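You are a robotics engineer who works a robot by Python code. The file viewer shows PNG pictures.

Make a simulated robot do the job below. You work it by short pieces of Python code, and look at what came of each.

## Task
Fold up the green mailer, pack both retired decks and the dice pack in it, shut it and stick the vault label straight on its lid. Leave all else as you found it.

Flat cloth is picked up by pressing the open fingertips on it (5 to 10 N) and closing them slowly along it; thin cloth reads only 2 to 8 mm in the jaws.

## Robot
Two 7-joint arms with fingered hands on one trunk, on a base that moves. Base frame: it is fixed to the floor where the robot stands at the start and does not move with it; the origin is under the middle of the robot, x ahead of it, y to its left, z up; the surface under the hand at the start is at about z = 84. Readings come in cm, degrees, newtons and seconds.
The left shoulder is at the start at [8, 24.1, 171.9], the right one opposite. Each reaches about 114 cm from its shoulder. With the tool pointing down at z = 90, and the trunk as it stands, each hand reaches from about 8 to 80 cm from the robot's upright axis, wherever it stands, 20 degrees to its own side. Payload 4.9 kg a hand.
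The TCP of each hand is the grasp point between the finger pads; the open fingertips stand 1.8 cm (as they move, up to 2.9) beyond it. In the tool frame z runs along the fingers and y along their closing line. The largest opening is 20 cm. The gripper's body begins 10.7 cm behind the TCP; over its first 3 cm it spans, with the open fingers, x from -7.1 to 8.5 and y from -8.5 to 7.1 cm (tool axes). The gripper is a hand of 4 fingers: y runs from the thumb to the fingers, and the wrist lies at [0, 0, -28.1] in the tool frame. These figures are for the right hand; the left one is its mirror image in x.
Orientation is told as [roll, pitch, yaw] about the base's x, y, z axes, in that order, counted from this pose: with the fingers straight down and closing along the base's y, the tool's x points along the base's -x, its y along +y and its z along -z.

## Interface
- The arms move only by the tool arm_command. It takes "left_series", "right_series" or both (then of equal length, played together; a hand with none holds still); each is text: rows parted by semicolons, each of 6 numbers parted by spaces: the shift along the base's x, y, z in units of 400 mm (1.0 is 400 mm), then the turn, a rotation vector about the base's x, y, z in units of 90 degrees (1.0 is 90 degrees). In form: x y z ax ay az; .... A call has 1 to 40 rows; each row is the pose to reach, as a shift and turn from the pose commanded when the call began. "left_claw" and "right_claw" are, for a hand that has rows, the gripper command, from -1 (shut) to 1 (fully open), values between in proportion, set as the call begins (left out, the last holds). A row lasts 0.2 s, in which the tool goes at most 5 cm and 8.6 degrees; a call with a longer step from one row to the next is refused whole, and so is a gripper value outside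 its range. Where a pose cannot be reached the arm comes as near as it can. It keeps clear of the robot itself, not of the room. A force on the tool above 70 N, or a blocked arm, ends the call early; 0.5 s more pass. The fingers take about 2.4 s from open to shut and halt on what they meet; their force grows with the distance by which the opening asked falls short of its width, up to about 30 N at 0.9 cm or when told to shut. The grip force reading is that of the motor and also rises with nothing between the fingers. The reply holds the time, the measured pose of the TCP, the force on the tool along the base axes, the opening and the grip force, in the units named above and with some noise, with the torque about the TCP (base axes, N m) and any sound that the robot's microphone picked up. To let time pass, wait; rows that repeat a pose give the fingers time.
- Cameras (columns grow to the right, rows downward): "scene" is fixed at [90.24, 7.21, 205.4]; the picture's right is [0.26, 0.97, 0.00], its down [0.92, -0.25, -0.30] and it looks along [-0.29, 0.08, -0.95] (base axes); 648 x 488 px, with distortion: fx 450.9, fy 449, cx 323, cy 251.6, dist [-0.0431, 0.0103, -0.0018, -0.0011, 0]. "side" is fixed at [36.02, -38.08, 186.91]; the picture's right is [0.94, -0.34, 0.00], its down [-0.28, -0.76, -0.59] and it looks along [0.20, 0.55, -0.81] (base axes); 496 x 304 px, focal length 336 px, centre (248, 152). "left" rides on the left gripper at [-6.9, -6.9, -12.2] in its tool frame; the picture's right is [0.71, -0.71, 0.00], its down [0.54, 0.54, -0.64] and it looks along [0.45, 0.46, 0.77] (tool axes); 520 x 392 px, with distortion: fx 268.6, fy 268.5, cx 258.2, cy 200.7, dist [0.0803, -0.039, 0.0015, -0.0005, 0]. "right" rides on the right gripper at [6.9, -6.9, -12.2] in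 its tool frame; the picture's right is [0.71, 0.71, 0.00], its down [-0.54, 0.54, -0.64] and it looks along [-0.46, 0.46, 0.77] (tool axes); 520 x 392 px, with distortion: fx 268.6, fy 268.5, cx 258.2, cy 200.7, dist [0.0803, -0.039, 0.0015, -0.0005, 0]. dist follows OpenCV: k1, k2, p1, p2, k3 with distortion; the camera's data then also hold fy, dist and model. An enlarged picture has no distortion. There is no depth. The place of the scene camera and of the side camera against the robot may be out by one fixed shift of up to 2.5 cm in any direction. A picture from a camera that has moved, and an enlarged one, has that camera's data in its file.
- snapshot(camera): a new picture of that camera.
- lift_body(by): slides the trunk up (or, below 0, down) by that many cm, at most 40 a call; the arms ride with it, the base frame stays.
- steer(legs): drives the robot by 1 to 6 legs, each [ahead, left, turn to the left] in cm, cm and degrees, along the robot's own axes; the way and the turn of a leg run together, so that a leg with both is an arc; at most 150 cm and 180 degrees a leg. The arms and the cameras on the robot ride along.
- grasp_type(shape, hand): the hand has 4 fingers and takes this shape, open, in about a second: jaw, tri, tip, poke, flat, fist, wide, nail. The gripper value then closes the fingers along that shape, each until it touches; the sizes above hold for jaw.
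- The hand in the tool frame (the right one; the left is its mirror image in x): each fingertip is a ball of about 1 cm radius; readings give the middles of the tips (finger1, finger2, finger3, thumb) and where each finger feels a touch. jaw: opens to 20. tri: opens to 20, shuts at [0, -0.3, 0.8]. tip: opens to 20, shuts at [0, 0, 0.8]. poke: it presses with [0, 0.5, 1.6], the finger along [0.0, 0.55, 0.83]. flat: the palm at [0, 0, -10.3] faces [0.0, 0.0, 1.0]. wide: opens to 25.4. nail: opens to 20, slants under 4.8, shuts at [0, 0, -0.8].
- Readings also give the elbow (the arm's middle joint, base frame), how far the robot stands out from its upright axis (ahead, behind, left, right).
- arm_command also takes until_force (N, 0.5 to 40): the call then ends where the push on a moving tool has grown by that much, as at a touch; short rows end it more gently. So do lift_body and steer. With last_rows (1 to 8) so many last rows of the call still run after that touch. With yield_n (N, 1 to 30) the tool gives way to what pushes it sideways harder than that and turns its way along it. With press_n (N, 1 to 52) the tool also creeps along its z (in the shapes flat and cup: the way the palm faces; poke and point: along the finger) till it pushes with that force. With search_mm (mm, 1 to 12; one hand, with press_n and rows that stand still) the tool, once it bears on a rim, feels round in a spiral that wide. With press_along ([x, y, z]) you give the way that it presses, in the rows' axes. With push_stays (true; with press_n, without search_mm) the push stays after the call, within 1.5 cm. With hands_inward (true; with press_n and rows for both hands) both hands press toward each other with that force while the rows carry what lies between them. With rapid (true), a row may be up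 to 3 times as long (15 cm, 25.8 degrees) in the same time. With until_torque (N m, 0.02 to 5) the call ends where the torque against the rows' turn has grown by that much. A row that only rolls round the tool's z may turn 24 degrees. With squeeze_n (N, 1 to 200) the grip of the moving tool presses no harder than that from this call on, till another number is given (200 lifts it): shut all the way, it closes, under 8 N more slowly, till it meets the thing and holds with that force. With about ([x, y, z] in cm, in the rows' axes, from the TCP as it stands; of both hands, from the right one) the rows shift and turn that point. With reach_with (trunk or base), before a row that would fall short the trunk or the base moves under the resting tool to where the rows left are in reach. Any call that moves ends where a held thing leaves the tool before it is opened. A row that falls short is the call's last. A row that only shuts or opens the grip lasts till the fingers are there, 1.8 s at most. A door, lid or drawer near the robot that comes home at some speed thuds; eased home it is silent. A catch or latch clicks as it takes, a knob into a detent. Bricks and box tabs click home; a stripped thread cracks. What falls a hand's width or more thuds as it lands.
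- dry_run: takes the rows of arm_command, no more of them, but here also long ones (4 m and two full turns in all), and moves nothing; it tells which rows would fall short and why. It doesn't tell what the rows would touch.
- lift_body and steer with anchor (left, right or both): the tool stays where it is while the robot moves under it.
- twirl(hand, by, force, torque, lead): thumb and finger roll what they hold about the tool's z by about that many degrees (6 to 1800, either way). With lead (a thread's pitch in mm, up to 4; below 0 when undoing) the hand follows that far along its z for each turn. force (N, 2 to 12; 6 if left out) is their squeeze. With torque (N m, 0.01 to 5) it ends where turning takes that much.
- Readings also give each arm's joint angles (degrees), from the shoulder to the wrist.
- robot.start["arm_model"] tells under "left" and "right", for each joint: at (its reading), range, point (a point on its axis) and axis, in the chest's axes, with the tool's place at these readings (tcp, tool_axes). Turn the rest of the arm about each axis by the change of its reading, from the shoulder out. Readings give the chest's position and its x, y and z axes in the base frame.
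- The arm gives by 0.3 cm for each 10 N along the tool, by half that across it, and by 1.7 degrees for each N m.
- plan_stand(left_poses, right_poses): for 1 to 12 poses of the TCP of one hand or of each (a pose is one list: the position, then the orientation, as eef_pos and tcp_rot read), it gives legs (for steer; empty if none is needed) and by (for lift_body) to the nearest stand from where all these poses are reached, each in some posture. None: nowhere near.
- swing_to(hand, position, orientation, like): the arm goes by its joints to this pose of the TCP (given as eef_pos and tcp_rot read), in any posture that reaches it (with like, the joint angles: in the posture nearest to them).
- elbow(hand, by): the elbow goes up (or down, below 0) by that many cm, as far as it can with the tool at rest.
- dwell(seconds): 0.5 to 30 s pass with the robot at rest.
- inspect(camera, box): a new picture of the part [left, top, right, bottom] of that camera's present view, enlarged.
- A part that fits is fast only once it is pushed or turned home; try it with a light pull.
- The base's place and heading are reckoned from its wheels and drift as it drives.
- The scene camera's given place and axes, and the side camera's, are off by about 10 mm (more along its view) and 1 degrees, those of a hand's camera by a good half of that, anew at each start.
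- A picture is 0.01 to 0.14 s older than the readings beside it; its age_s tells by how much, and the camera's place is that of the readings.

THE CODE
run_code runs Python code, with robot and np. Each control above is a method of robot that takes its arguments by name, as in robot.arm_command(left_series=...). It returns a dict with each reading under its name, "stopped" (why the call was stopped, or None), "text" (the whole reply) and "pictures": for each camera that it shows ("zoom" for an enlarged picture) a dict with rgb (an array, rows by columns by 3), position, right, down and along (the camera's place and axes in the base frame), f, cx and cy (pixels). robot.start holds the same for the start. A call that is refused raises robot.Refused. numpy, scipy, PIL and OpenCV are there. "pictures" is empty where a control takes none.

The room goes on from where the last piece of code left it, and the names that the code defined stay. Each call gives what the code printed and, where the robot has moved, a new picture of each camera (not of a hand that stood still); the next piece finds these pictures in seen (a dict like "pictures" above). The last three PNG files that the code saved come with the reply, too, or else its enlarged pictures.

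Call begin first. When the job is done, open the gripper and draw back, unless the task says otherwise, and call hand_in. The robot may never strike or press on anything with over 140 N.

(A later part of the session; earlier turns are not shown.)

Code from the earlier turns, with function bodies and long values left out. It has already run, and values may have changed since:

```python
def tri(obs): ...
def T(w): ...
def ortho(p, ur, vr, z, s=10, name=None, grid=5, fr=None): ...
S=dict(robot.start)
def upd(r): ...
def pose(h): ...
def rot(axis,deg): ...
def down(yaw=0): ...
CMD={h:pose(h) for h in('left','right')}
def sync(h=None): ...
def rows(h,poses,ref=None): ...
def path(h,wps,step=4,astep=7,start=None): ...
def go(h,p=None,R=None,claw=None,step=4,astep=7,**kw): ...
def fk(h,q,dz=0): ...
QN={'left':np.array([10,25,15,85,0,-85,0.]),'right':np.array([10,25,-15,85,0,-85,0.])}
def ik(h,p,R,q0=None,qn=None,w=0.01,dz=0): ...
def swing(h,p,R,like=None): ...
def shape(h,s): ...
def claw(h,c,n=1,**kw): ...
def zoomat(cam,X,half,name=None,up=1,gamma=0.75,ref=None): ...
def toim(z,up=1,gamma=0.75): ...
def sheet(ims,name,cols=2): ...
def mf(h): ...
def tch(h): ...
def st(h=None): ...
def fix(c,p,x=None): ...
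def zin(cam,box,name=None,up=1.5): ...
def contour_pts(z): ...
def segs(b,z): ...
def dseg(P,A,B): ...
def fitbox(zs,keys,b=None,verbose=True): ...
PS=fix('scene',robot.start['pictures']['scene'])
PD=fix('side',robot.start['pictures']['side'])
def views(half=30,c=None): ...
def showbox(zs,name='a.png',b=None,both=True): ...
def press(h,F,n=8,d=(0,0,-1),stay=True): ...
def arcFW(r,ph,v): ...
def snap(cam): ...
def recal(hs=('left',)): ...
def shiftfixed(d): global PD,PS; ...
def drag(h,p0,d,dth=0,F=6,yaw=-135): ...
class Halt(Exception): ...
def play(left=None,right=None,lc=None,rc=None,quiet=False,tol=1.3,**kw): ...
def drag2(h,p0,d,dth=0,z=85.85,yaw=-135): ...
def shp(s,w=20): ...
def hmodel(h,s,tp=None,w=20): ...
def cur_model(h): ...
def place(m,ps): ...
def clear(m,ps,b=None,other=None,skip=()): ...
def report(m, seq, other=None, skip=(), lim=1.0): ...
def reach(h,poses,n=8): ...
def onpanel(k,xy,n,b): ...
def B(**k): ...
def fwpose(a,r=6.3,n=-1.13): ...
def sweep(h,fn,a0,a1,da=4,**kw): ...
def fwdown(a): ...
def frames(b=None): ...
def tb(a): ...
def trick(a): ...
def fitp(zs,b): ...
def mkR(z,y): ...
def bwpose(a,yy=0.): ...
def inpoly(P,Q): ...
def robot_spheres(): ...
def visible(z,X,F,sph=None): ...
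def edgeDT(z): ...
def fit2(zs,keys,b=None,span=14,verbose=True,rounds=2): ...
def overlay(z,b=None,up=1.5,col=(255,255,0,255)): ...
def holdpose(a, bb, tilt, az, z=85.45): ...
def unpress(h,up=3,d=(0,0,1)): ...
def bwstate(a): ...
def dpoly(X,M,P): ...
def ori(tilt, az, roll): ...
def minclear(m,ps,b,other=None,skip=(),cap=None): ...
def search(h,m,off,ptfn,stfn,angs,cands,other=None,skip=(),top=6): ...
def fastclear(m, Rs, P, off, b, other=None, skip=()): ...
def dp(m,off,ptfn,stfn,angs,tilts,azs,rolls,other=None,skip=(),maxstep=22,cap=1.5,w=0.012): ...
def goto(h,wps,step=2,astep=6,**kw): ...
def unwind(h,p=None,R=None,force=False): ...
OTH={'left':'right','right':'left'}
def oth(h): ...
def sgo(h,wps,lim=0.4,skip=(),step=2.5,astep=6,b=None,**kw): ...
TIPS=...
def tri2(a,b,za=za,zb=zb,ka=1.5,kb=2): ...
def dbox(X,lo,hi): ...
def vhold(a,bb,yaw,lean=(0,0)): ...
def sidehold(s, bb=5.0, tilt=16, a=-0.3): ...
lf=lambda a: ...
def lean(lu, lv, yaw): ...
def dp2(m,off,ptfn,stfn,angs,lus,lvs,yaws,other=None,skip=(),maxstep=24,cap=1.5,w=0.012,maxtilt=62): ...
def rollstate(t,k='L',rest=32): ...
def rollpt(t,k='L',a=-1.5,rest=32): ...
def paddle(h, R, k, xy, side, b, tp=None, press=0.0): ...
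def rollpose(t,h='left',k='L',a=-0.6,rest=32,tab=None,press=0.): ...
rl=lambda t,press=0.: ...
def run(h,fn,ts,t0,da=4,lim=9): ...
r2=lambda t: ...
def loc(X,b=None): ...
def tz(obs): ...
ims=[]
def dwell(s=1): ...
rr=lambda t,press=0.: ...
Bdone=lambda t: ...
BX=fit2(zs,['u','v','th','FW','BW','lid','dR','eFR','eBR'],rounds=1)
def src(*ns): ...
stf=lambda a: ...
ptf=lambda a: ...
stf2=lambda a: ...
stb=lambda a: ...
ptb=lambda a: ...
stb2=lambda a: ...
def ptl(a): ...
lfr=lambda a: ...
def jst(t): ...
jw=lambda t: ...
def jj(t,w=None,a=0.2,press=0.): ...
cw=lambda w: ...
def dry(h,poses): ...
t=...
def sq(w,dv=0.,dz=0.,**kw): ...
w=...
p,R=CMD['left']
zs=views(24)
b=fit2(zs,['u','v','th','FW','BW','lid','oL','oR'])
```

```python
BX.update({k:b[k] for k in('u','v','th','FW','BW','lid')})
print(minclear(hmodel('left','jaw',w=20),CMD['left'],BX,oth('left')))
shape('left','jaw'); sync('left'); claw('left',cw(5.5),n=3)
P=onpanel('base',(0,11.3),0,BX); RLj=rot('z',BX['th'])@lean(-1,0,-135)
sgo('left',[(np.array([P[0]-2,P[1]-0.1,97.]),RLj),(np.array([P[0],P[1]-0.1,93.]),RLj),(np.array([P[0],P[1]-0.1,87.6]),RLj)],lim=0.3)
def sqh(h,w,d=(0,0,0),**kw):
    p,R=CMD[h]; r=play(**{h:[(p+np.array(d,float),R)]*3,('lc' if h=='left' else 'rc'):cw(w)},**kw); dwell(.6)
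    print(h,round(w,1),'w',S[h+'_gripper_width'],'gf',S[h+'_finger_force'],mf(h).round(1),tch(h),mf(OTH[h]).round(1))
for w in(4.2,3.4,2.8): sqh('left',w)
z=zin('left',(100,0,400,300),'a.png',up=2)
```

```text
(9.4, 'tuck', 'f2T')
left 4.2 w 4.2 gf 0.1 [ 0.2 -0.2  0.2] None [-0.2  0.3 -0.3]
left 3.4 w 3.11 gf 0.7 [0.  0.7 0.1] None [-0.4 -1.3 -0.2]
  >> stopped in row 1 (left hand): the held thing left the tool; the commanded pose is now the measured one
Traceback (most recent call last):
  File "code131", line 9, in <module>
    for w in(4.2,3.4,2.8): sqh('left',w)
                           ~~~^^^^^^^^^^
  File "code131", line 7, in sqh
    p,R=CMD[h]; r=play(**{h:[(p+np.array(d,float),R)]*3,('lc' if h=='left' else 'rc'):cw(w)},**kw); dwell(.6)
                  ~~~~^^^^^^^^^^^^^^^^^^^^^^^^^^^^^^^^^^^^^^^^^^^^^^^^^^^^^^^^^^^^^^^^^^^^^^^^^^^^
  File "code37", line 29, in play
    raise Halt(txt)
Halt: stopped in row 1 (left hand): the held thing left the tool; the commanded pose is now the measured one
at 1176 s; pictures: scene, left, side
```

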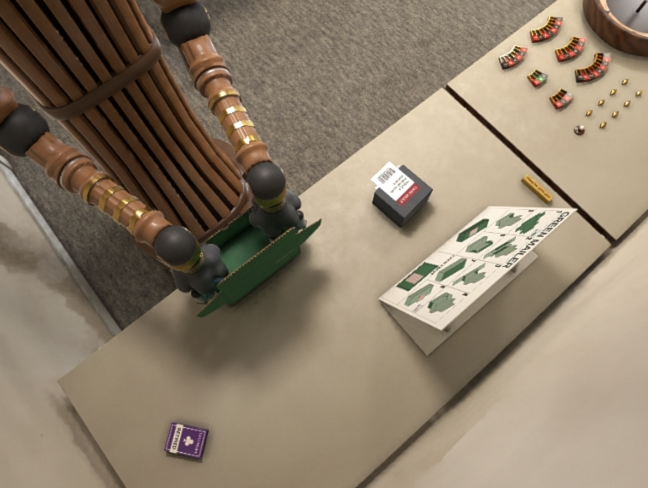

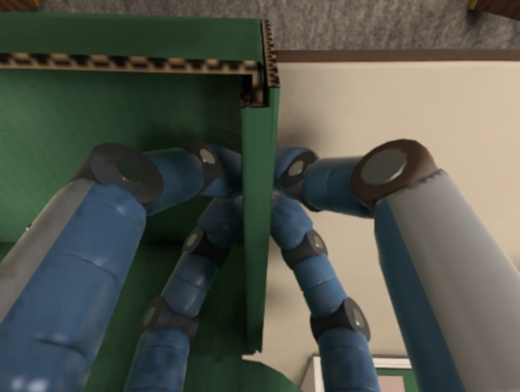

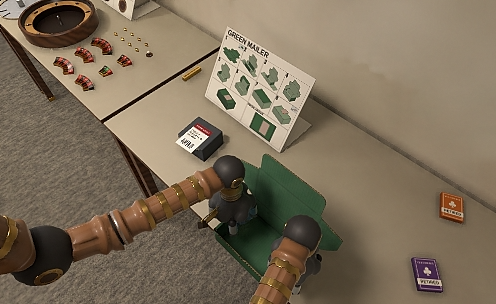

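```python
st()
for w in(2.2,1.4): 
    try: sqh('left',w)
    except Halt as e: print(e)
z=zin('left',(130,0,390,200),'a.png',up=2)
```

```text
L p [ 44.46 -14.22  87.86] rpy [   0.8    0.6 -135.4] F [ 0.13 -0.03 -0.14] w 2.93 gf 10.2 elb [  3.  -5. 122.] q [-31   7  19  81  -2 -86 -33] {'f1': [43.25, -14.66, 87.46], 'f2': [45.52, -14.75, 87.46], 'f3': [45.75, -13.63, 87.43], 'th': [43.18, -13.68, 87.34]}
R p [ 44.49 -37.08  88.32] rpy [  1.2  -1.2 -45.9] F [-0.71 -0.06 -0.38] w 2.79 gf 17.0 elb [  4. -48. 122.] q [-12   6  -2  82   0 -86 -29] {'f1': [43.56, -36.61, 87.9], 'f2': [45.65, -36.63, 87.95], 'f3': [45.55, -37.54, 87.85], 'th': [43.23, -37.64, 87.79]}
left 2.2 w 2.77 gf 19.2 [-0.1  2.6 -0.1] {'f1': [43.59, -14.62, 87.49], 'f2': [45.25, -14.72, 87.59], 'f3': [45.47, -13.69, 87.5], 'th': [43.26, -13.71, 87.34]} [-0.2 -2.9  0.6]
left 1.4 w 2.81 gf 29.9 [-0.1  2.5  0. ] {'f1': [43.59, -14.62, 87.49], 'f2': [45.35, -14.67, 87.5], 'f3': [45.42, -13.67, 87.47], 'th': [43.19, -13.72, 87.31]} [-0.1 -2.6 -0.4]
at 1179 s; pictures: scene, side, a.png
```

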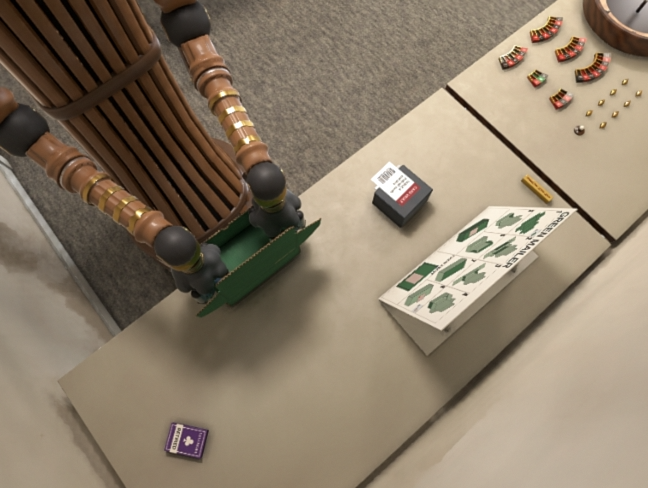

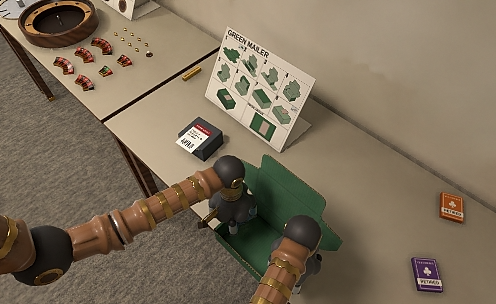

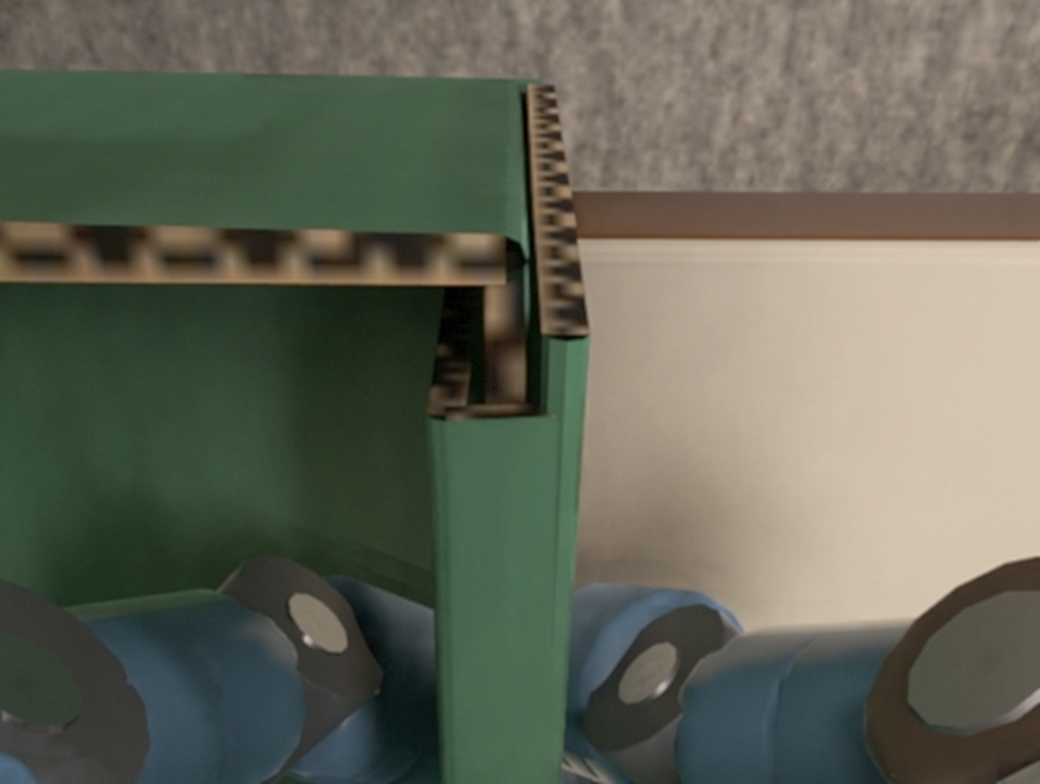

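```python
sqh('left',2.2,d=(0,0.08,0))
def both(d,step=1.0,**kw):
    d=np.asarray(d,float); n=max(1,int(np.ceil(np.linalg.norm(d)/step)))
    return play(**{h:[(CMD[h][0]+d*(i+1)/n,CMD[h][1]) for i in range(n)] for h in('left','right')},**kw)
both((0,0,0.5),.25); dwell(1); print(mf('left'),mf('right'))
both((4.3,0,0),.6); both((0,0,-0.5),.25); dwell(1); print(mf('left'),mf('right'))
play(left=[CMD['left']]*3,right=[CMD['right']]*3,lc=cw(5.5),rc=cw(5.5))
BX['u']+=4.3
both((-0.5,0,9),2)
zs=views(24); b=fit2(zs,['u','v','th','FW','BW','lid','oL','oR']); showbox(zs,b=b); st()
```

```text
left 2.2 w 2.75 gf 18.7 [ 0.4  2.5 -0.1] {'f1': [43.43, -14.72, 87.52], 'f2': [45.39, -14.61, 87.59], 'f3': [45.6, -13.65, 87.45], 'th': [43.21, -13.61, 87.35]} [ 0.2 -2.2 -0.1]
[ 0.11  2.27 -1.05] [-0.23 -2.18 -0.22]
[-0.    1.81 -0.71] [ 0.2  -1.73 -0.2 ]
fit {'u': 48.6, 'v': -25.6, 'th': -0.6, 'FW': 88.5, 'BW': 85.1, 'lid': 1.3, 'oL': 89.6, 'oR': 88.5} inl 0.8
L p [ 48.4  -14.25  96.81] rpy [   0.9    0.5 -135.4] F [-0.08 -0.4  -0.4 ] w 5.45 gf 0.1 elb [  7.  -7. 123.] q [-29  11  18  88  -4 -97 -35] 
R p [ 48.45 -37.03  97.06] rpy [  1.3  -1.4 -45.8] F [ 0.65 -0.97 -1.  ] w 5.64 gf 0.0 elb [  7. -47. 123.] q [-12  10  -2  89   0 -97 -30]
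at 1191 s; pictures: scene, right, left, side, a.png
```

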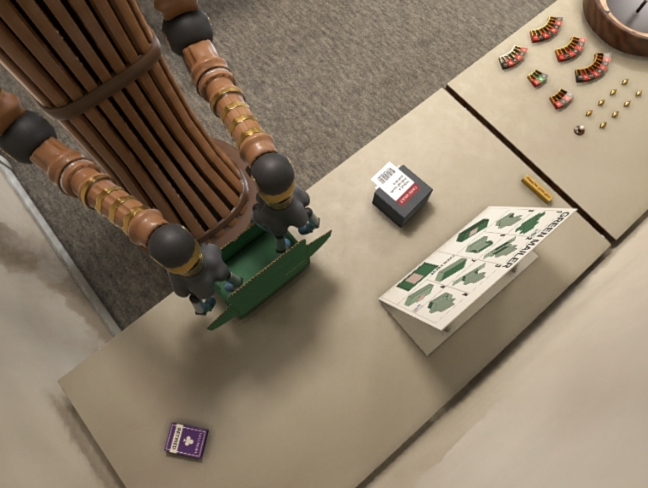

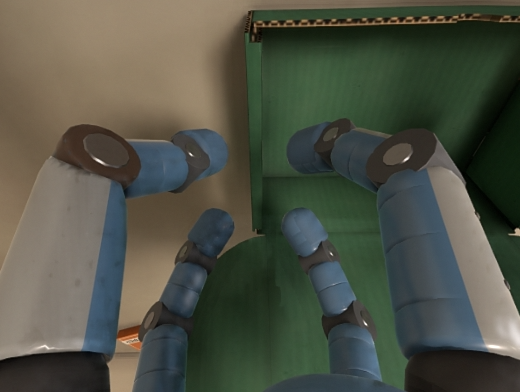

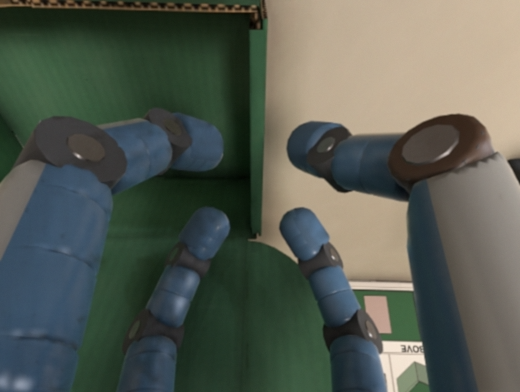

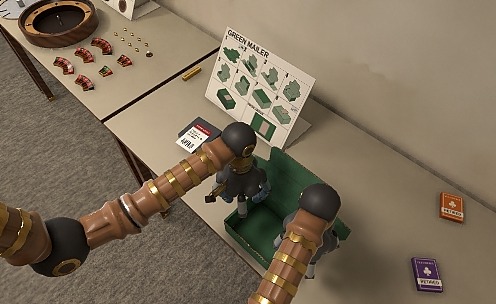

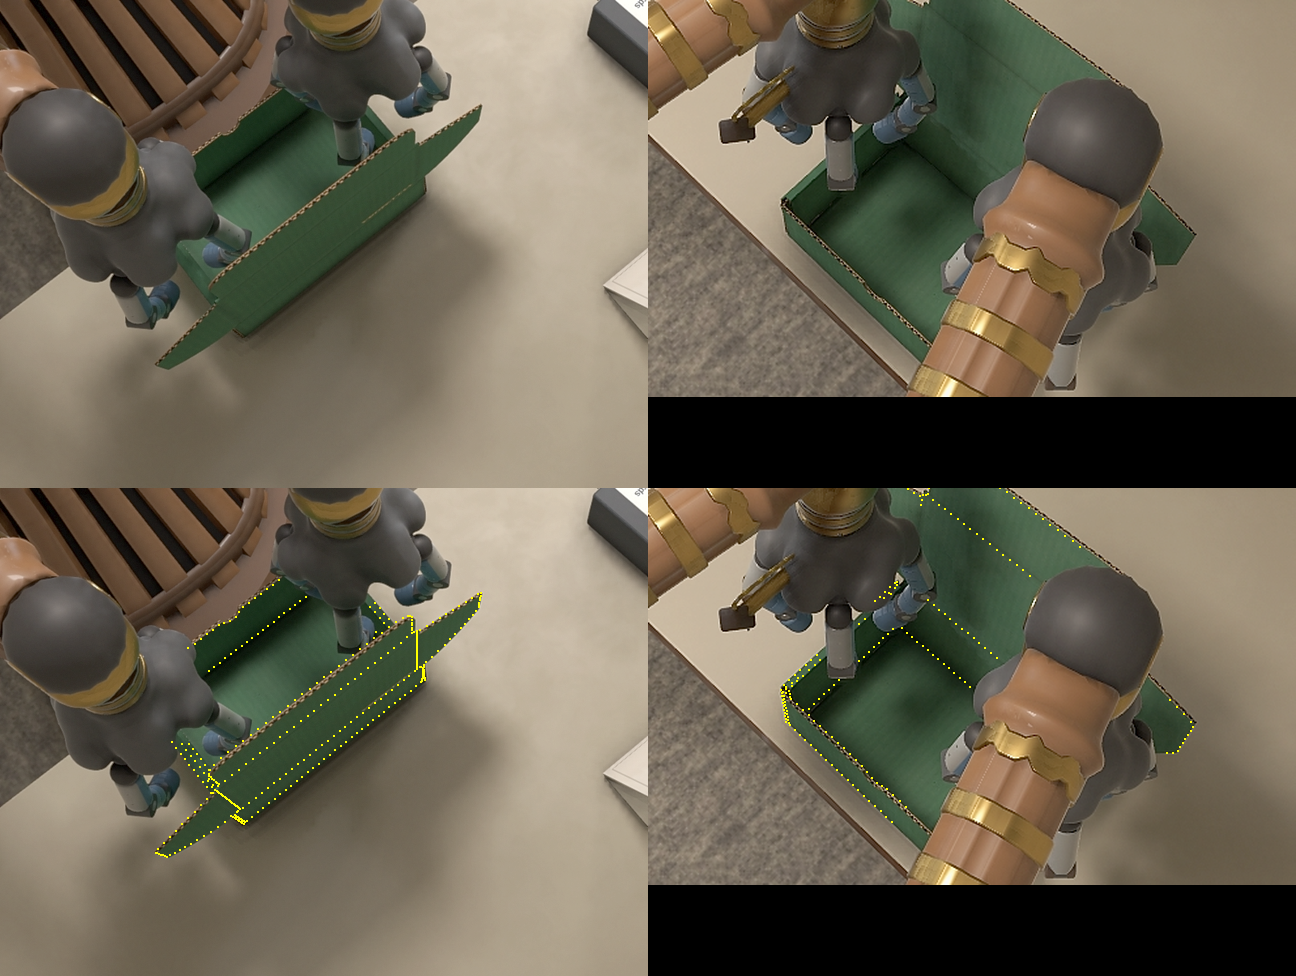

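```python
BX.update({k:b[k] for k in('u','v','th','FW','BW','lid')})
play(left=path('left',[(np.array([42,-10,106.]),None),(np.array([30,-2,112.]),None)],3),right=path('right',[(np.array([42,-42,106.]),None),(np.array([36,-52,112.]),None)],3))
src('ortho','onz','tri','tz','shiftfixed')
ims=[]
for X in((71.5,-65.5,86),(100,-62,86),(81,49.5,86)):
    row=[]
    for cam,ref in(('scene',PS),('side',PD)):
        try:
            z=fix(cam,zoomat(cam,X,10,ref=ref)); ims.append(toim(z,420/z['rgb'].shape[1]))
        except Exception as e: print(cam,X,e); ims.append(toim(PS,420/648))
sheet([ims[0],ims[2],ims[4],ims[1],ims[3],ims[5]],'a.png',3)
```

```text
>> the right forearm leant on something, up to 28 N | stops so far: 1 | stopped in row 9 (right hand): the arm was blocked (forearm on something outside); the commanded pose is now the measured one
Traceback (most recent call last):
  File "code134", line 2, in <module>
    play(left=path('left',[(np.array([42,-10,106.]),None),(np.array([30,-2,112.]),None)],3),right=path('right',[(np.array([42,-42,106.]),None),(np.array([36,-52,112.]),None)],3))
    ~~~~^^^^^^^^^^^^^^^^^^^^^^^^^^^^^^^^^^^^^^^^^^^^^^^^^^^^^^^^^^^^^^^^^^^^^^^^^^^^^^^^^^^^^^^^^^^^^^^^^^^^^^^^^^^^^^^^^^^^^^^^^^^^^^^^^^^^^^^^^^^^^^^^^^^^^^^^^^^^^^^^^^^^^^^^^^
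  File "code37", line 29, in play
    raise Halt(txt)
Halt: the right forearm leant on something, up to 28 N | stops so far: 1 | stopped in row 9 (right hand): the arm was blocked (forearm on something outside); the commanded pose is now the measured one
at 1201 s; pictures: scene, right, left, side
```

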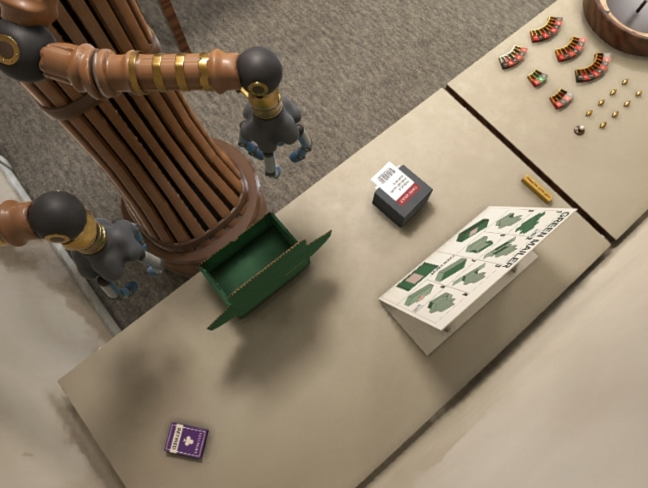

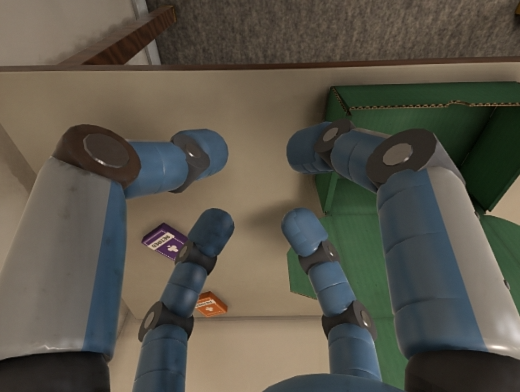

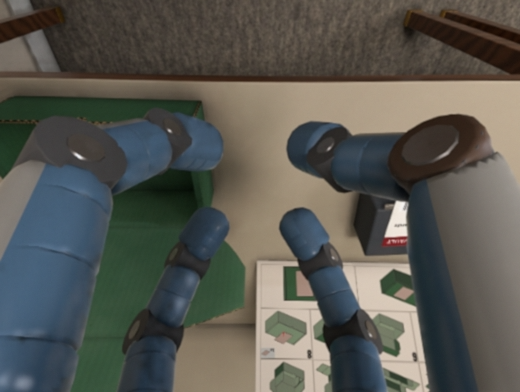

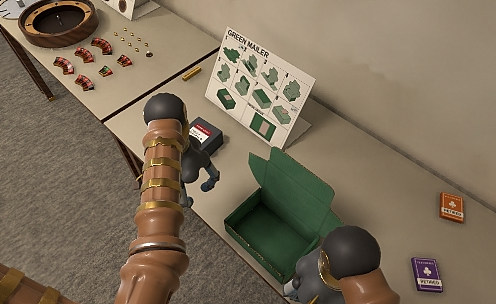

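```python
st(); print(S['text'])
for h in('left','right'): print(h,np.round(fk(h,np.array(S[h+'_joint angles'],float))[2],1))
```

```text
L p [ 36.72  -6.37 108.71] rpy [   1.     0.8 -135.2] F [-0.38 -0.82 -0.3 ] w 5.45 gf 0.1 elb [  7. -35. 139.] q [-77  55 113 120 -48 -90 -95] 
R p [ 38.72 -47.24 109.18] rpy [  1.6  -1.4 -45.9] F [ 0.06 -0.58  0.7 ] w 5.64 gf 0.1 elb [ 13. -81. 139.] q [  66   55 -110  119   48  -90   14] 
t: 1200.5
left_eef_pos: [35.97, 9.74, 108.71]
left_tcp_rot: [1.0, 0.8, -110.2]
left_ft_force: [0.0, -0.9, -0.3]
left_torque: [0.02, 0.01, 0.02]
left_gripper_width: 5.45
left_finger_force: 0.1
left_shape: jaw
left_fingertips: [[-3.62, 0.0, 0.76], [0.02, 3.74, 0.85], [3.69, 0.06, 0.72], [-0.09, -3.76, 0.86]]
left_joint angles: [-77.2, 55.4, 112.6, 120.0, -48.2, -89.9, -94.9]
left_elbow: [20.93, -29.39, 139.22]
right_eef_pos: [55.06, -26.45, 109.18]
right_tcp_rot: [1.6, -1.4, -20.9]
right_ft_force: [0.3, -0.5, 0.7]
right_torque: [-0.02, -0.01, -0.02]
right_gripper_width: 5.64
right_finger_force: 0.1
right_shape: jaw
right_fingertips: [[3.71, 0.0, 0.76], [0.05, 3.68, 0.74], [-3.66, -0.05, 0.81], [0.0, -3.66, 0.77]]
right_joint angles: [66.3, 54.7, -110.5, 118.7, 48.0, -90.2, 14.1]
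right_elbow: [45.65, -67.9, 138.84]
left joints allow a turn about the tool's z of: [120.0, -300.0]
right joints allow a turn about the tool's z of: [200.0, -220.0]
the right forearm leant on something, up to 28 N
trunk travel left (down, up): [-67.7, 16.3]
robot x, y, heading: [-1.32, -28.76, 25.0]
stands out: [58.6, 30.0, 34.1, 64.0]
chest position: [-0.52, -28.76, 165.92]
chest axes: [[0.9069, 0.4212, -0.0032], [-0.4212, 0.907, 0.0007], [0.0032, 0.0007, 1.0]]
stops so far: 1
stopped in row 9 (right hand): the arm was blocked (forearm on something outside); the commanded pose is now the measured one
left [[ -5.2  -2.  177. ]
 [ -5.2  -2.  166. ]
 [ -2.8 -12.8 158.3]
 [  6.4 -36.1 139.2]
 [ 17.4 -28.1 136.7]
 [ 35.6  -6.7 137. ]
 [ 35.8  -6.7 130. ]]
right [[ -5.3 -50.2 176.9]
 [ -5.3 -50.2 165.9]
 [ -0.9 -60.2 158.1]
 [ 12.6 -81.3 138.8]
 [ 22.2 -71.6 136.5]
 [ 37.  -47.7 137.3]
 [ 37.2 -47.7 130.3]]
at 1201 s; pictures: none, as the robot has not moved
```

```python
r=upd(robot.elbow(hand='right',by=-6)); print(r['stopped']); sync('right'); st('right')
r=upd(robot.lift_body(by=12,anchor='both')); print(r['stopped']); sync('left'); sync('right'); st()
for h in('right','left'):
    r=upd(robot.elbow(hand=h,by=-20)); print(r['stopped']); sync(h)
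st()
r=robot.dry_run(right_series=rows('right',path('right',[(CMD['right'][0]+[0,0,5],None)]))); print(r['text']); print({k:v for k,v in r.items() if k not in('text','pictures')})
```

```text
None
R p [ 38.71 -47.24 109.22] rpy [  1.8  -1.2 -45.8] F [ 0.01  1.21 -0.1 ] w 5.64 gf 0.1 elb [  8. -76. 132.] q [  71   43 -105  119   41 -100    5] 
None
L p [ 36.91  -6.61 108.64] rpy [   1.     0.7 -135.2] F [-0.73  0.34 -0.1 ] w 5.45 gf 0.0 elb [  6. -33. 147.] q [-77  50 120 107 -41 -78 -91] 
R p [ 38.71 -47.42 109.07] rpy [  1.7  -1.3 -45.8] F [-0.3  -0.63  0.2 ] w 5.64 gf 0.1 elb [  6. -74. 142.] q [  73   39 -114  106   34  -86    1] 
None
None
L p [ 36.8   -6.36 108.78] rpy [   0.9    0.9 -135.1] F [ 0.33 -0.71 -0.3 ] w 5.45 gf 0.2 elb [ -5. -16. 135.] q [-104   20  115  107  -18  -96  -60] 
R p [ 38.73 -47.25 109.22] rpy [  1.7  -1.4 -45.8] F [-0.17 -0.36 -0.3 ] w 5.64 gf 0.0 elb [ -3. -57. 134.] q [ 103   11 -115  106    9  -98  -30] 
every row is in reach
right fingertips at the last pose, as now bent (base frame): [[51.5, -25.1, 113.3], [56.3, -22.9, 113.5], [58.4, -27.7, 113.4], [53.7, -29.8, 113.2]]
{'stopped': None, 'every row is in reach': '', 'right fingertips at the last pose, as now bent (base frame)': [[51.5, -25.1, 113.3], [56.3, -22.9, 113.5], [58.4, -27.7, 113.4], [53.7, -29.8, 113.2]]}
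at 1208 s; pictures: scene, side
```

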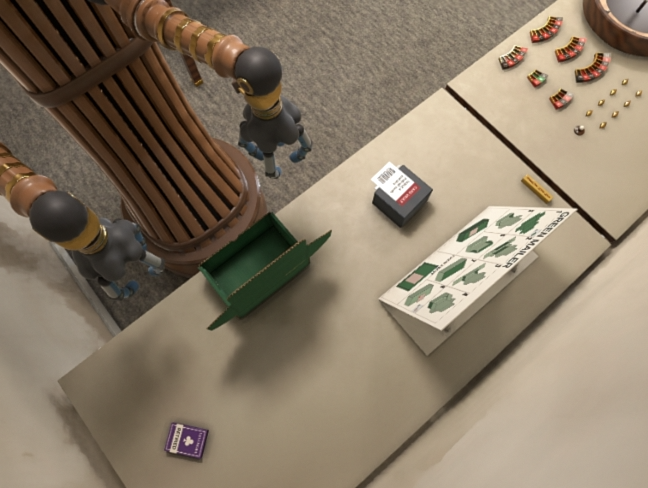

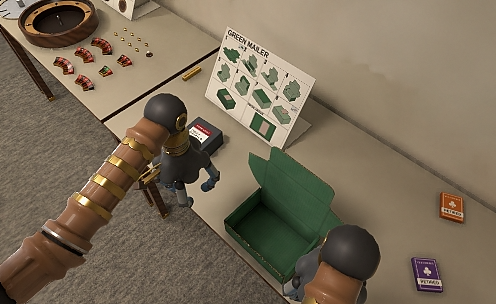

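```python
if '_play0' not in globals(): _play0=play
def q6check(h,P):
    q=np.array(S[h+'_joint angles'],float); worst=0
    for i in np.unique(np.linspace(0,len(P)-1,min(len(P),4)).round().astype(int)):
        q,e=ik(h,np.array(P[i][0],float),P[i][1],q0=q,qn=np.r_[QN[h][:4],q[4:]],w=0.01)
        worst=max(worst,abs(q[5]))
    return worst
def play(left=None,right=None,guard=True,**kw):
    if guard:
        for h,P in(('left',left),('right',right)):
            if P is None: continue
            if np.linalg.norm(np.array(P[-1][0])-CMD[h][0])<1.5 and len(P)<12: continue
            w_=q6check(h,list(P))
            if w_>107 and w_>abs(S[h+'_joint angles'][5])+1: raise Halt('%s wrist would bend to %.0f: raise the trunk or tilt the tool'%(h,w_))
    r=_play0(left=left,right=right,**kw)
    if T(S['right_elbow'])[1]<-74: print('WARNING right elbow',T(S['right_elbow']).round())
    return r
print(q6check('right',[CMD['right']]),q6check('left',[CMD['left']]))
go('left',np.array([29,-2,107.]),step=2); st('left')
go('right',np.array([31,-50,107.]),step=2); st('right')
unwind('left'); unwind('right')
```

```text
89.89225858750522 83.30035201024361
  >> stops so far: 1
L p [ 29.08  -1.97 106.93] rpy [   0.9    0.7 -135.3] F [ 0.05 -0.13  0.1 ] w 5.45 gf 0.2 elb [ -6. -26. 141.] q [-98  36 131 114 -25 -87 -84] 
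  >> stops so far: 1
R p [ 30.94 -50.04 107.12] rpy [  1.7  -1.3 -45.8] F [0.57 0.51 0.1 ] w 5.64 gf 0.1 elb [ -5. -73. 140.] q [  97   34 -129  112   25  -88   -8] 
unwind left [ -1. -15.   1. 113.   0. -96. -45.] dev 31.2 clear 17.0
L p [ 29.02  -1.99 107.08] rpy [   0.5    0.9 -135.4] F [-0.05  0.13  0.2 ] w 5.45 gf 0.2 elb [-13.  -1. 134.] q [ -2 -16   1 113   0 -96 -44] 
unwind right [ 13. -13. -10. 111.  -2. -96. -48.] dev 27.1 clear 8.7
R p [ 30.95 -49.94 107.07] rpy [  1.8  -1.  -46.1] F [-0.94  0.11 -0.9 ] w 5.64 gf 0.0 elb [-12. -48. 133.] q [ 13 -14 -10 112  -2 -96 -48]
at 1227 s; pictures: scene, right, left, side
```

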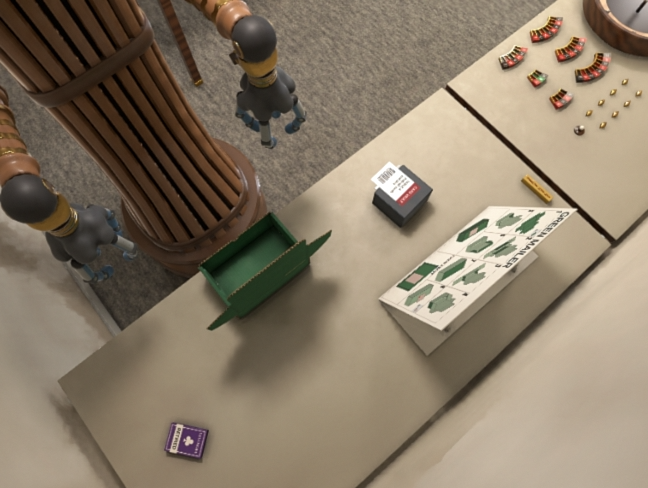

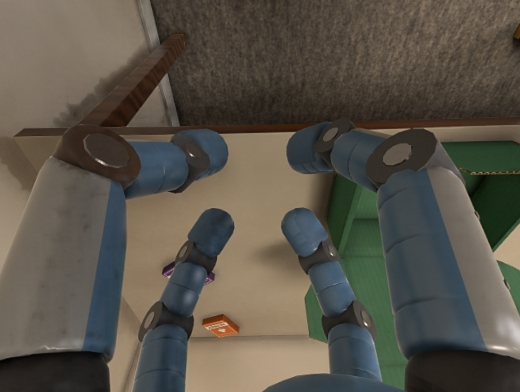

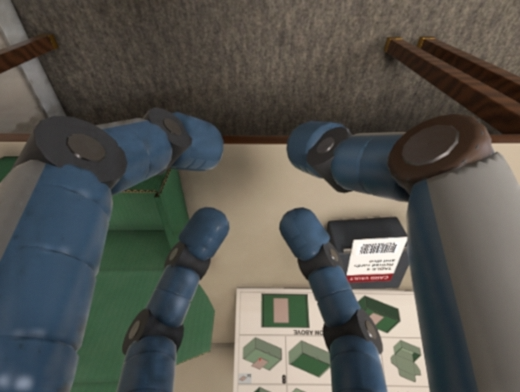

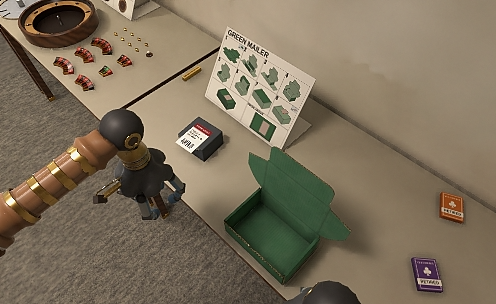

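```python
import re
_up=_play0.__globals__
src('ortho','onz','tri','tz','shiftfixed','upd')
ims=[]; ZI={}
for nm,X in(('purple',(71.5,-65.5,86)),('orange',(100,-62,86)),('dice',(81,49.5,86))):
    for cam,ref in(('scene',PS),('side',PD)):
        try:
            z=fix(cam,zoomat(cam,X,9,ref=ref)); ZI[nm,cam]=z; ims.append(toim(z,420/z['rgb'].shape[1]))
        except Exception as e: print(cam,X,e); ims.append(toim(PS,420/648))
sheet([ims[0],ims[2],ims[4],ims[1],ims[3],ims[5]],'a.png',3)
```

```text
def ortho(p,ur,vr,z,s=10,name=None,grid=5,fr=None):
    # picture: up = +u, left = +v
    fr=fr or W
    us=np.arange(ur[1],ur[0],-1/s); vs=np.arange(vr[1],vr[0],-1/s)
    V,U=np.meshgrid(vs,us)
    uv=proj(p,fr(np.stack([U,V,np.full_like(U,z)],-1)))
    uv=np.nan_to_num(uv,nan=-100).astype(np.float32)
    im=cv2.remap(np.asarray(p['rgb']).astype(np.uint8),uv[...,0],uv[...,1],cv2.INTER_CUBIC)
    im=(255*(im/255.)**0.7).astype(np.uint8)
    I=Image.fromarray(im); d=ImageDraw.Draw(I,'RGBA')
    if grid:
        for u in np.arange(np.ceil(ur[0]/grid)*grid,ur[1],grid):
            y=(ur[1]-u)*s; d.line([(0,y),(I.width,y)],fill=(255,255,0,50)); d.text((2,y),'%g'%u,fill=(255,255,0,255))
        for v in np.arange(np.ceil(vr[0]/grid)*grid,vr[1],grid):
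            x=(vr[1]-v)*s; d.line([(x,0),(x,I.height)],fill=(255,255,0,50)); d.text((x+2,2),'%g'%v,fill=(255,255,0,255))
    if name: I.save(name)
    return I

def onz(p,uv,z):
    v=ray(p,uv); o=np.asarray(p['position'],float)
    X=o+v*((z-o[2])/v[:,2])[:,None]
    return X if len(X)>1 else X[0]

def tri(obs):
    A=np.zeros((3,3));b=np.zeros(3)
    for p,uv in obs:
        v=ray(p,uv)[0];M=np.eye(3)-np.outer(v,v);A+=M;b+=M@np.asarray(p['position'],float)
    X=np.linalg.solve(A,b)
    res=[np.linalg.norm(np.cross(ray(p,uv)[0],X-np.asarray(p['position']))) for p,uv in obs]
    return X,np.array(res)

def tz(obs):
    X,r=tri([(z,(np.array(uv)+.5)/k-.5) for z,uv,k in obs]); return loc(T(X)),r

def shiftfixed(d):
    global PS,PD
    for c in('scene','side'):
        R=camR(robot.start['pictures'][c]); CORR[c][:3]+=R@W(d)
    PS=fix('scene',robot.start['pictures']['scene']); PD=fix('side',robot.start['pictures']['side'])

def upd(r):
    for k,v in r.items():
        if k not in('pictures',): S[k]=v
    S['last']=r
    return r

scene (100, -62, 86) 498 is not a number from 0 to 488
at 1227 s; pictures: a.png
```

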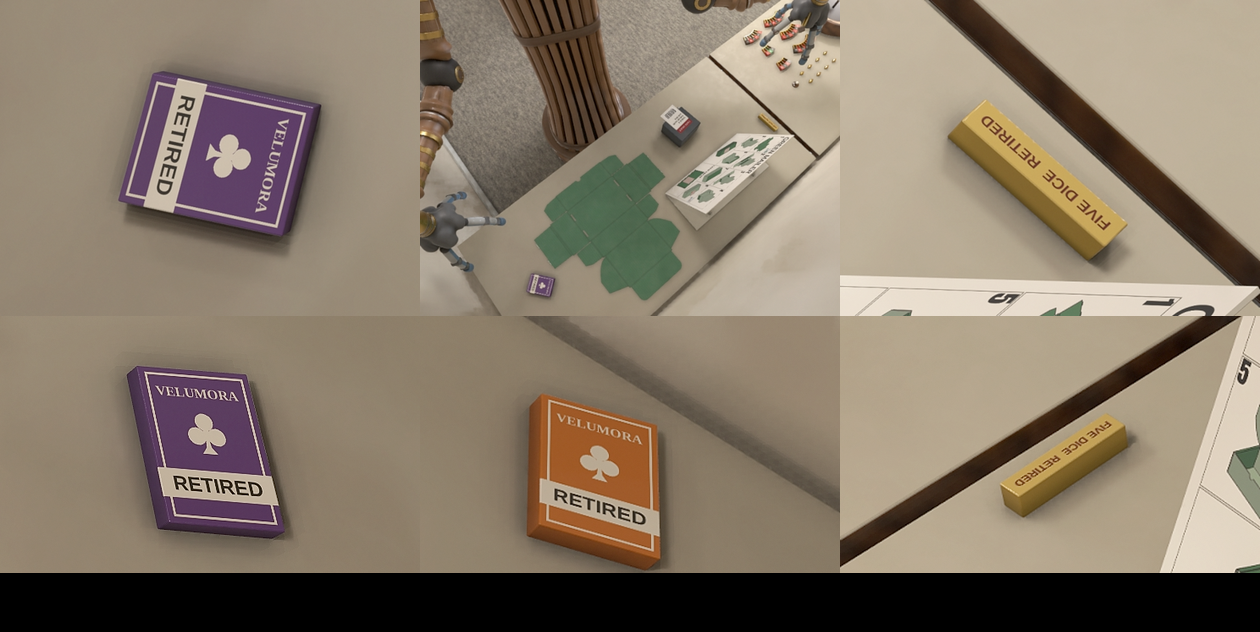

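```python
def tt(obs):
    X,r=tri([(z,(np.array(uv,float)+.5)/(420/z['rgb'].shape[1])-.5) for z,uv in obs]); return T(X).round(2),r.round(2)
a,s_=ZI['purple','scene'],ZI['purple','side']
for p1,p2 in(((318,103),(137,366-316)),((284,232),(247,374-316)),((119,200),(281,533-316)),((153,72),(170,524-316))): print(tt([(a,p1),(s_,p2)]))
a,s_=ZI['dice','scene'],ZI['dice','side']
for p1,p2 in(((986-840,101),(1001-840,483-316)),((963-840,122),(1018-840,498-316)),((1104-840,247),(1126-840,426-316)),((1127-840,225),(1110-840,413-316))): print(tt([(a,p1),(s_,p2)]))
ims=[ortho(ZI['purple','scene'],(63,80),(-74,-57),85.9,24,grid=2),ortho(ZI['purple','side'],(63,80),(-74,-57),85.9,24,grid=2),ortho(ZI['orange','side'],(91,108),(-70,-53),85.9,24,grid=2),
     ortho(ZI['dice','scene'],(73,90),(41,58),86.0,24,grid=2),ortho(ZI['dice','side'],(73,90),(41,58),86.0,24,grid=2)]
sheet(ims,'a.png',3)
```

```text
(array([ 73.  , -59.94,  85.66]), array([0.23, 0.23]))
(array([ 77.  , -64.98,  85.86]), array([0.2, 0.2]))
(array([ 69.99, -70.76,  85.45]), array([0.05, 0.05]))
(array([ 65.93, -65.77,  85.67]), array([0.15, 0.15]))
(array([76.7 , 49.67, 85.52]), array([0.19, 0.19]))
(array([76.72, 48.05, 85.21]), array([0.2, 0.2]))
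(array([86.31, 48.06, 85.44]), array([0.24, 0.24]))
(array([86.27, 49.66, 85.7 ]), array([0.29, 0.29]))
at 1227 s; pictures: a.png
```

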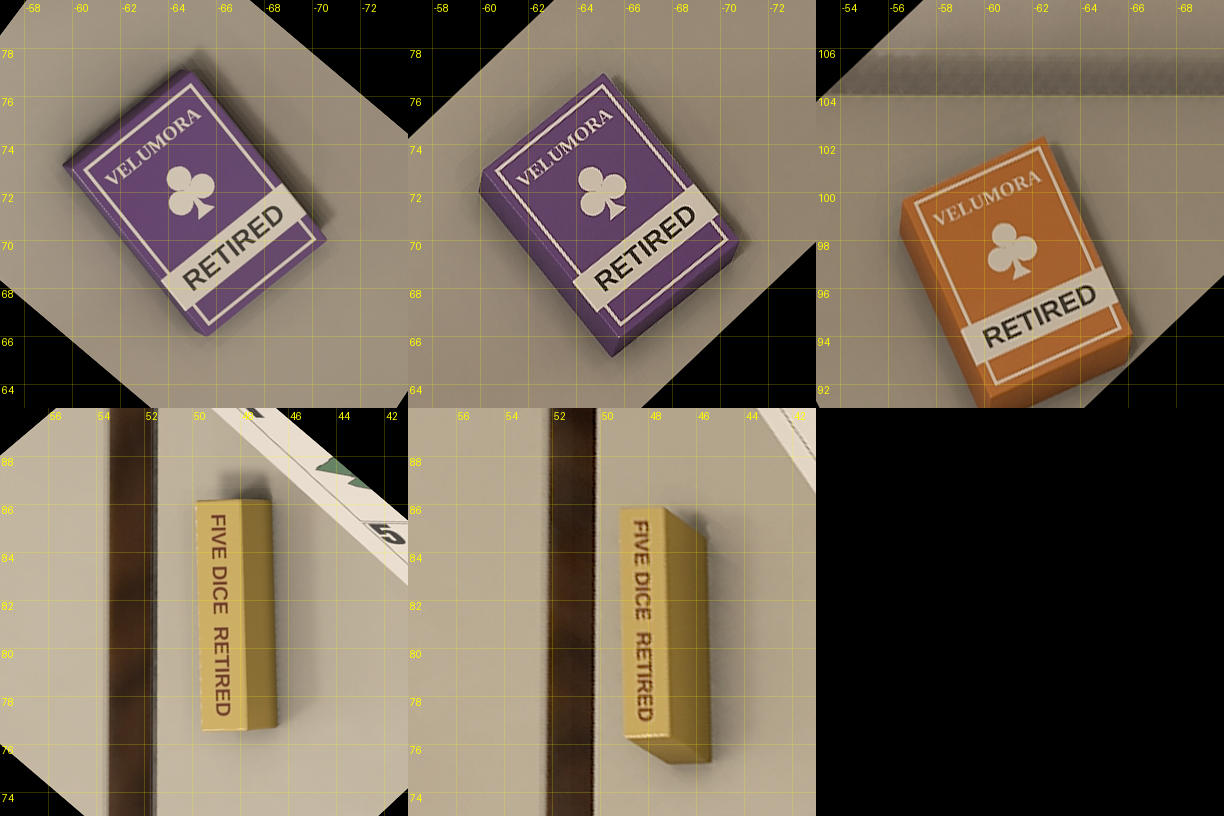

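```python
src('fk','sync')
def jawmodel(h,wx,wy):
    rx,ry=wx/2+.97,wy/2+.97
    tp=np.array([[rx,0,.78],[0,ry,.78],[-rx,0,.78],[0,-ry,.78]])*([-1,1,1] if h=='left' else 1)
    return hmodel(h,'jaw',tp)
mD=jawmodel('right',6.45+.8,9.1+.8)
for psi in(-47,-45,-43,-40):
  for du in(0,0.3):
    P=onpanel('base',(du,-3.2),0,BX); P[2]=86.2
    print(psi,du,{k:v for k,v in clear(mD,(P,down(psi+BX['th'])),BX).items() if v[0]<1.5})
mB=jawmodel('left',4.4,4.4)
for bb in(4,4.6,5.2):
    P=onpanel('base',(0,bb),0,BX); P[2]=86.2
    print(bb,{k:v for k,v in clear(mB,(P,down(-135+BX['th'])),BX).items() if v[0]<1.5})
```

```text
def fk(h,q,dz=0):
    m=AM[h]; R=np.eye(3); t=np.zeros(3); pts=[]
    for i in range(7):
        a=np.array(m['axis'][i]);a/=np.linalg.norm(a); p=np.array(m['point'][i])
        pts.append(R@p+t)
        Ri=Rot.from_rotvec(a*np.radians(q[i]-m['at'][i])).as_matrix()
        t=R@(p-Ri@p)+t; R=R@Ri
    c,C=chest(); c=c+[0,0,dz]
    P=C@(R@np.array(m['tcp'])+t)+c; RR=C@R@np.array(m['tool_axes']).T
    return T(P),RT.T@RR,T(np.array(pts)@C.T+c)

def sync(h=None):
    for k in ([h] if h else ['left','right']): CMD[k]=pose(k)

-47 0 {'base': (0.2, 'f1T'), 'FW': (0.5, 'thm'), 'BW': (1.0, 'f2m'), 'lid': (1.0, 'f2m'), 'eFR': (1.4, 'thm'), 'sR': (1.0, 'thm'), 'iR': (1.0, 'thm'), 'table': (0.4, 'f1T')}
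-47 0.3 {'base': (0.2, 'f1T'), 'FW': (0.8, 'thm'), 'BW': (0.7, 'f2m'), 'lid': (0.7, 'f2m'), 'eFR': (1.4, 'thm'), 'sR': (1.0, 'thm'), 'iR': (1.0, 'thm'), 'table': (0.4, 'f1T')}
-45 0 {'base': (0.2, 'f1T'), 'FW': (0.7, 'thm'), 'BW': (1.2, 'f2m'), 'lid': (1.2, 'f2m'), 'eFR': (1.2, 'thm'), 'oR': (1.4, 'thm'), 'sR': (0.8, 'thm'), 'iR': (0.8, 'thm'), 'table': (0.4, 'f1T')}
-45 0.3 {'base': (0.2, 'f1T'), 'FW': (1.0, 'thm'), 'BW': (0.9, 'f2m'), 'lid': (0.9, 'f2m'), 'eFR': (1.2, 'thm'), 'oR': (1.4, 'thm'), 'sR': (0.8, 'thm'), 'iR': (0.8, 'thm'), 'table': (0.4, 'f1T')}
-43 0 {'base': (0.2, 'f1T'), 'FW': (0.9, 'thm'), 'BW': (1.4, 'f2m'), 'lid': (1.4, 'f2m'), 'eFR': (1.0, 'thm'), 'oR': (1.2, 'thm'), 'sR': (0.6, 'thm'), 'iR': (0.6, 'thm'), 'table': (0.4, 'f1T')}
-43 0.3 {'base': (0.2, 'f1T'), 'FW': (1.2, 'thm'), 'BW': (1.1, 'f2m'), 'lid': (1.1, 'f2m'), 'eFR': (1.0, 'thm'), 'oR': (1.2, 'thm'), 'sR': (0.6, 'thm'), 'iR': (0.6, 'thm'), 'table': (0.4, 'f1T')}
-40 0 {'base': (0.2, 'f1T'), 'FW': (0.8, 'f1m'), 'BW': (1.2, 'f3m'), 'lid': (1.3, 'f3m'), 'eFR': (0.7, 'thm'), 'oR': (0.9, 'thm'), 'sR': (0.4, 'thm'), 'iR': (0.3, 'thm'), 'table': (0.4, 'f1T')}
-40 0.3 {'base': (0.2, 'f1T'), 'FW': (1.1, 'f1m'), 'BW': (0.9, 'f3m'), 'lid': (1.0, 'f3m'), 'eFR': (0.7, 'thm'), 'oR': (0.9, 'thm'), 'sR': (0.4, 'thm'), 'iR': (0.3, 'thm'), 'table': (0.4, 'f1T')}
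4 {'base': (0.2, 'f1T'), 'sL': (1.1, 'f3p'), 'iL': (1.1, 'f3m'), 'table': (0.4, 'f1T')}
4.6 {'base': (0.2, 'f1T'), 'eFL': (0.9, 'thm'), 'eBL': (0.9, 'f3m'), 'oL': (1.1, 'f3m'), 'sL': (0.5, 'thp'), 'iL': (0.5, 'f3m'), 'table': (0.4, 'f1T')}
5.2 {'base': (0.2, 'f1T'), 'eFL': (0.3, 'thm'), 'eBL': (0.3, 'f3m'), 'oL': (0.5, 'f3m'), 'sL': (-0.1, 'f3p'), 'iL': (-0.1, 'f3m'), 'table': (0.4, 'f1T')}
at 1227 s; pictures: none, as the robot has not moved
```

```python
def rob():
    x=S['robot x, y, heading']; c=T(np.r_[x[:2],0]); return np.array([c[0],c[1],x[2]-25])
def clr(h,ps,b=None,skip=()):
    return minclear(cur_model(h),ps,b or BX,None,list(skip)+[('column','')])
def drive(u,v,hd=0,lim=2,turn_first=False,go_=True):
    c=rob(); steps=[(c[0],c[1],hd),(u,v,hd)] if turn_first else [(u,v,c[2]),(u,v,hd)]
    worst=[]; a=c; legs=[]
    for s_ in steps:
        s_=np.array(s_,float)
        for t in np.linspace(0,1,9):
            x=a+(s_-a)*t; Rz=rot('z',x[2]-c[2])
            for h in('left','right'):
                p,R=pose(h); worst.append(clr(h,(Rz@(p-[c[0],c[1],0])+[x[0],x[1],0],Rz@R))+(h,))
        d=rot('z',-a[2])@np.r_[s_[:2]-a[:2],0]
        if np.linalg.norm(d)>0.2 or abs(s_[2]-a[2])>0.3: legs.append([float(d[0]),float(d[1]),float(s_[2]-a[2])])
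        a=s_
    print('drive clearance',min(worst),np.round(legs,1).tolist())
    if min(worst)[0]<lim: raise Halt('drive not clear')
    if not go_ or not legs: return
    r=upd(robot.steer(legs=legs)); sync()
    if r['stopped']: raise Halt(r['stopped'])
    print('at',rob().round(2),extra(r))
def extra(r): return [l for l in r['text'].split('\n') if not any(l.startswith(x) for x in('t:','left_','right_','trunk travel','robot x','stands out','chest ','stops so far')) and 'joints allow a turn' not in l]
def lift(by,anchor=None,lim=2):
    for h in('left','right'):
        if anchor in(h,'both'): continue
        p,R=pose(h); w=min(clr(h,(p+[0,0,by*t],R)) for t in np.linspace(0,1,6))
        if w[0]<min(lim,clr(h,(p,R))[0]-.1): raise Halt('lift not clear %s %s'%(h,w))
    r=upd(robot.lift_body(by=float(by),**({'anchor':anchor} if anchor else {}))); sync()
    if r['stopped']: raise Halt(r['stopped'])
    print('chest',S['chest position'][2],extra(r))
def sswing(h,p,R,lim=3,qn=None,go_=True):
    q0=np.array(S[h+'_joint angles'],float); p=np.array(p,float)
    q,e=ik(h,p,R,q0=np.r_[QN[h][:6],q0[6]] if qn is None else qn,w=0.02)
    w=[];ev=[]
    for t in np.linspace(0,1,13):
        P,RR,pts=fk(h,q0+(q-q0)*t); w.append(minclear(cur_model(h),(P,RR),BX,oth(h),[('column','')])); ev.append(pts[3][1])
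    print('swing',h,q.round(),'err',round(e,2),'clear',min(w),'elbow v',round(min(ev)))
    if e>0.5 or min(w)[0]<lim or min(ev)<-72: raise Halt('swing not ok')
    if go_: r=swing(h,p,R,like=q); print(extra(r)); st(h)
print(rob())
sswing('left',(33,8,128),lean(-50,0,-135))
sswing('right',(59,-64.5,114),down(-50.6))
```

```text
[-13.33 -25.52   0.  ]
swing left [ 14. -34.   9. 140.  23. -59. -67.] err 0.06 clear (18.2, 'oL', 'f2T') elbow v -6
Traceback (most recent call last):
  File "code141", line 42, in <module>
    sswing('left',(33,8,128),lean(-50,0,-135))
    ~~~~~~^^^^^^^^^^^^^^^^^^^^^^^^^^^^^^^^^^^^
  File "code141", line 40, in sswing
    if go_: r=swing(h,p,R,like=q); print(extra(r)); st(h)
              ~~~~~^^^^^^^^^^^^^^
  File "code12", line 4, in swing
    r=upd(robot.swing_to(hand=h,position=list(map(float,W(p))),orientation=list(map(float,R2rpy(RT@R))),like=list(map(float,like))))
          ~~~~~~~~~~~~~~^^^^^^^^^^^^^^^^^^^^^^^^^^^^^^^^^^^^^^^^^^^^^^^^^^^^^^^^^^^^^^^^^^^^^^^^^^^^^^^^^^^^^^^^^^^^^^^^^^^^^^^^^^^
Refused: it found no way there; nothing moved
at 1227 s; pictures: scene, side
```

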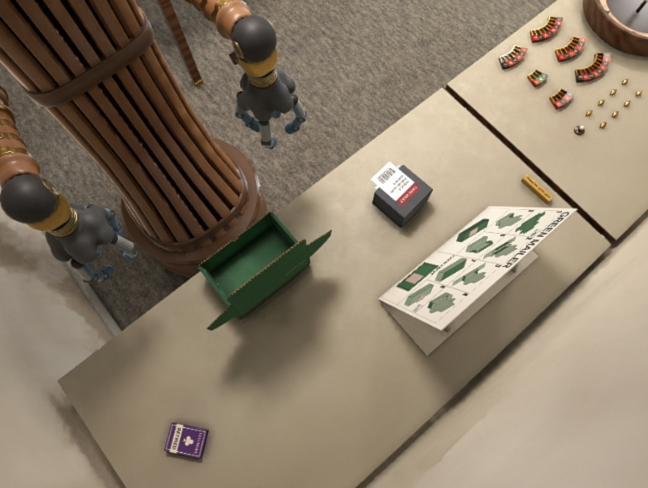

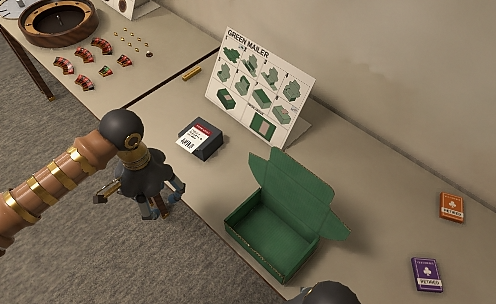

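```python
sswing('left',(50,16,130),lean(-35,-5,-120))
sswing('right',(59,-64.5,114),down(-50.6))
```

```text
swing left [  8.   2.  14. 122.   8. -89. -50.] err 0.02 clear (18.2, 'oL', 'f2T') elbow v -1
[]
L p [ 49.98  16.01 129.93] rpy [  29.1   21.  -114.6] F [-0.32  0.26 -0.3 ] w 5.45 gf 0.1 elb [ -0.   0. 133.] q [  8   1  14 123   8 -89 -50] 
swing right [ 18.  28.  -9.  70.   4. -98. -49.] err 0.01 clear (11.6, 'wall', 'f3m') elbow v -57
[]
R p [ 59.05 -64.42 114.  ] rpy [ -0.2   0.3 -50.7] F [-0.13 -0.05  0.2 ] w 5.64 gf 0.0 elb [ 18. -57. 140.] q [ 18  27  -8  72   4 -99 -50]
at 1233 s; pictures: scene, right, left, side
```

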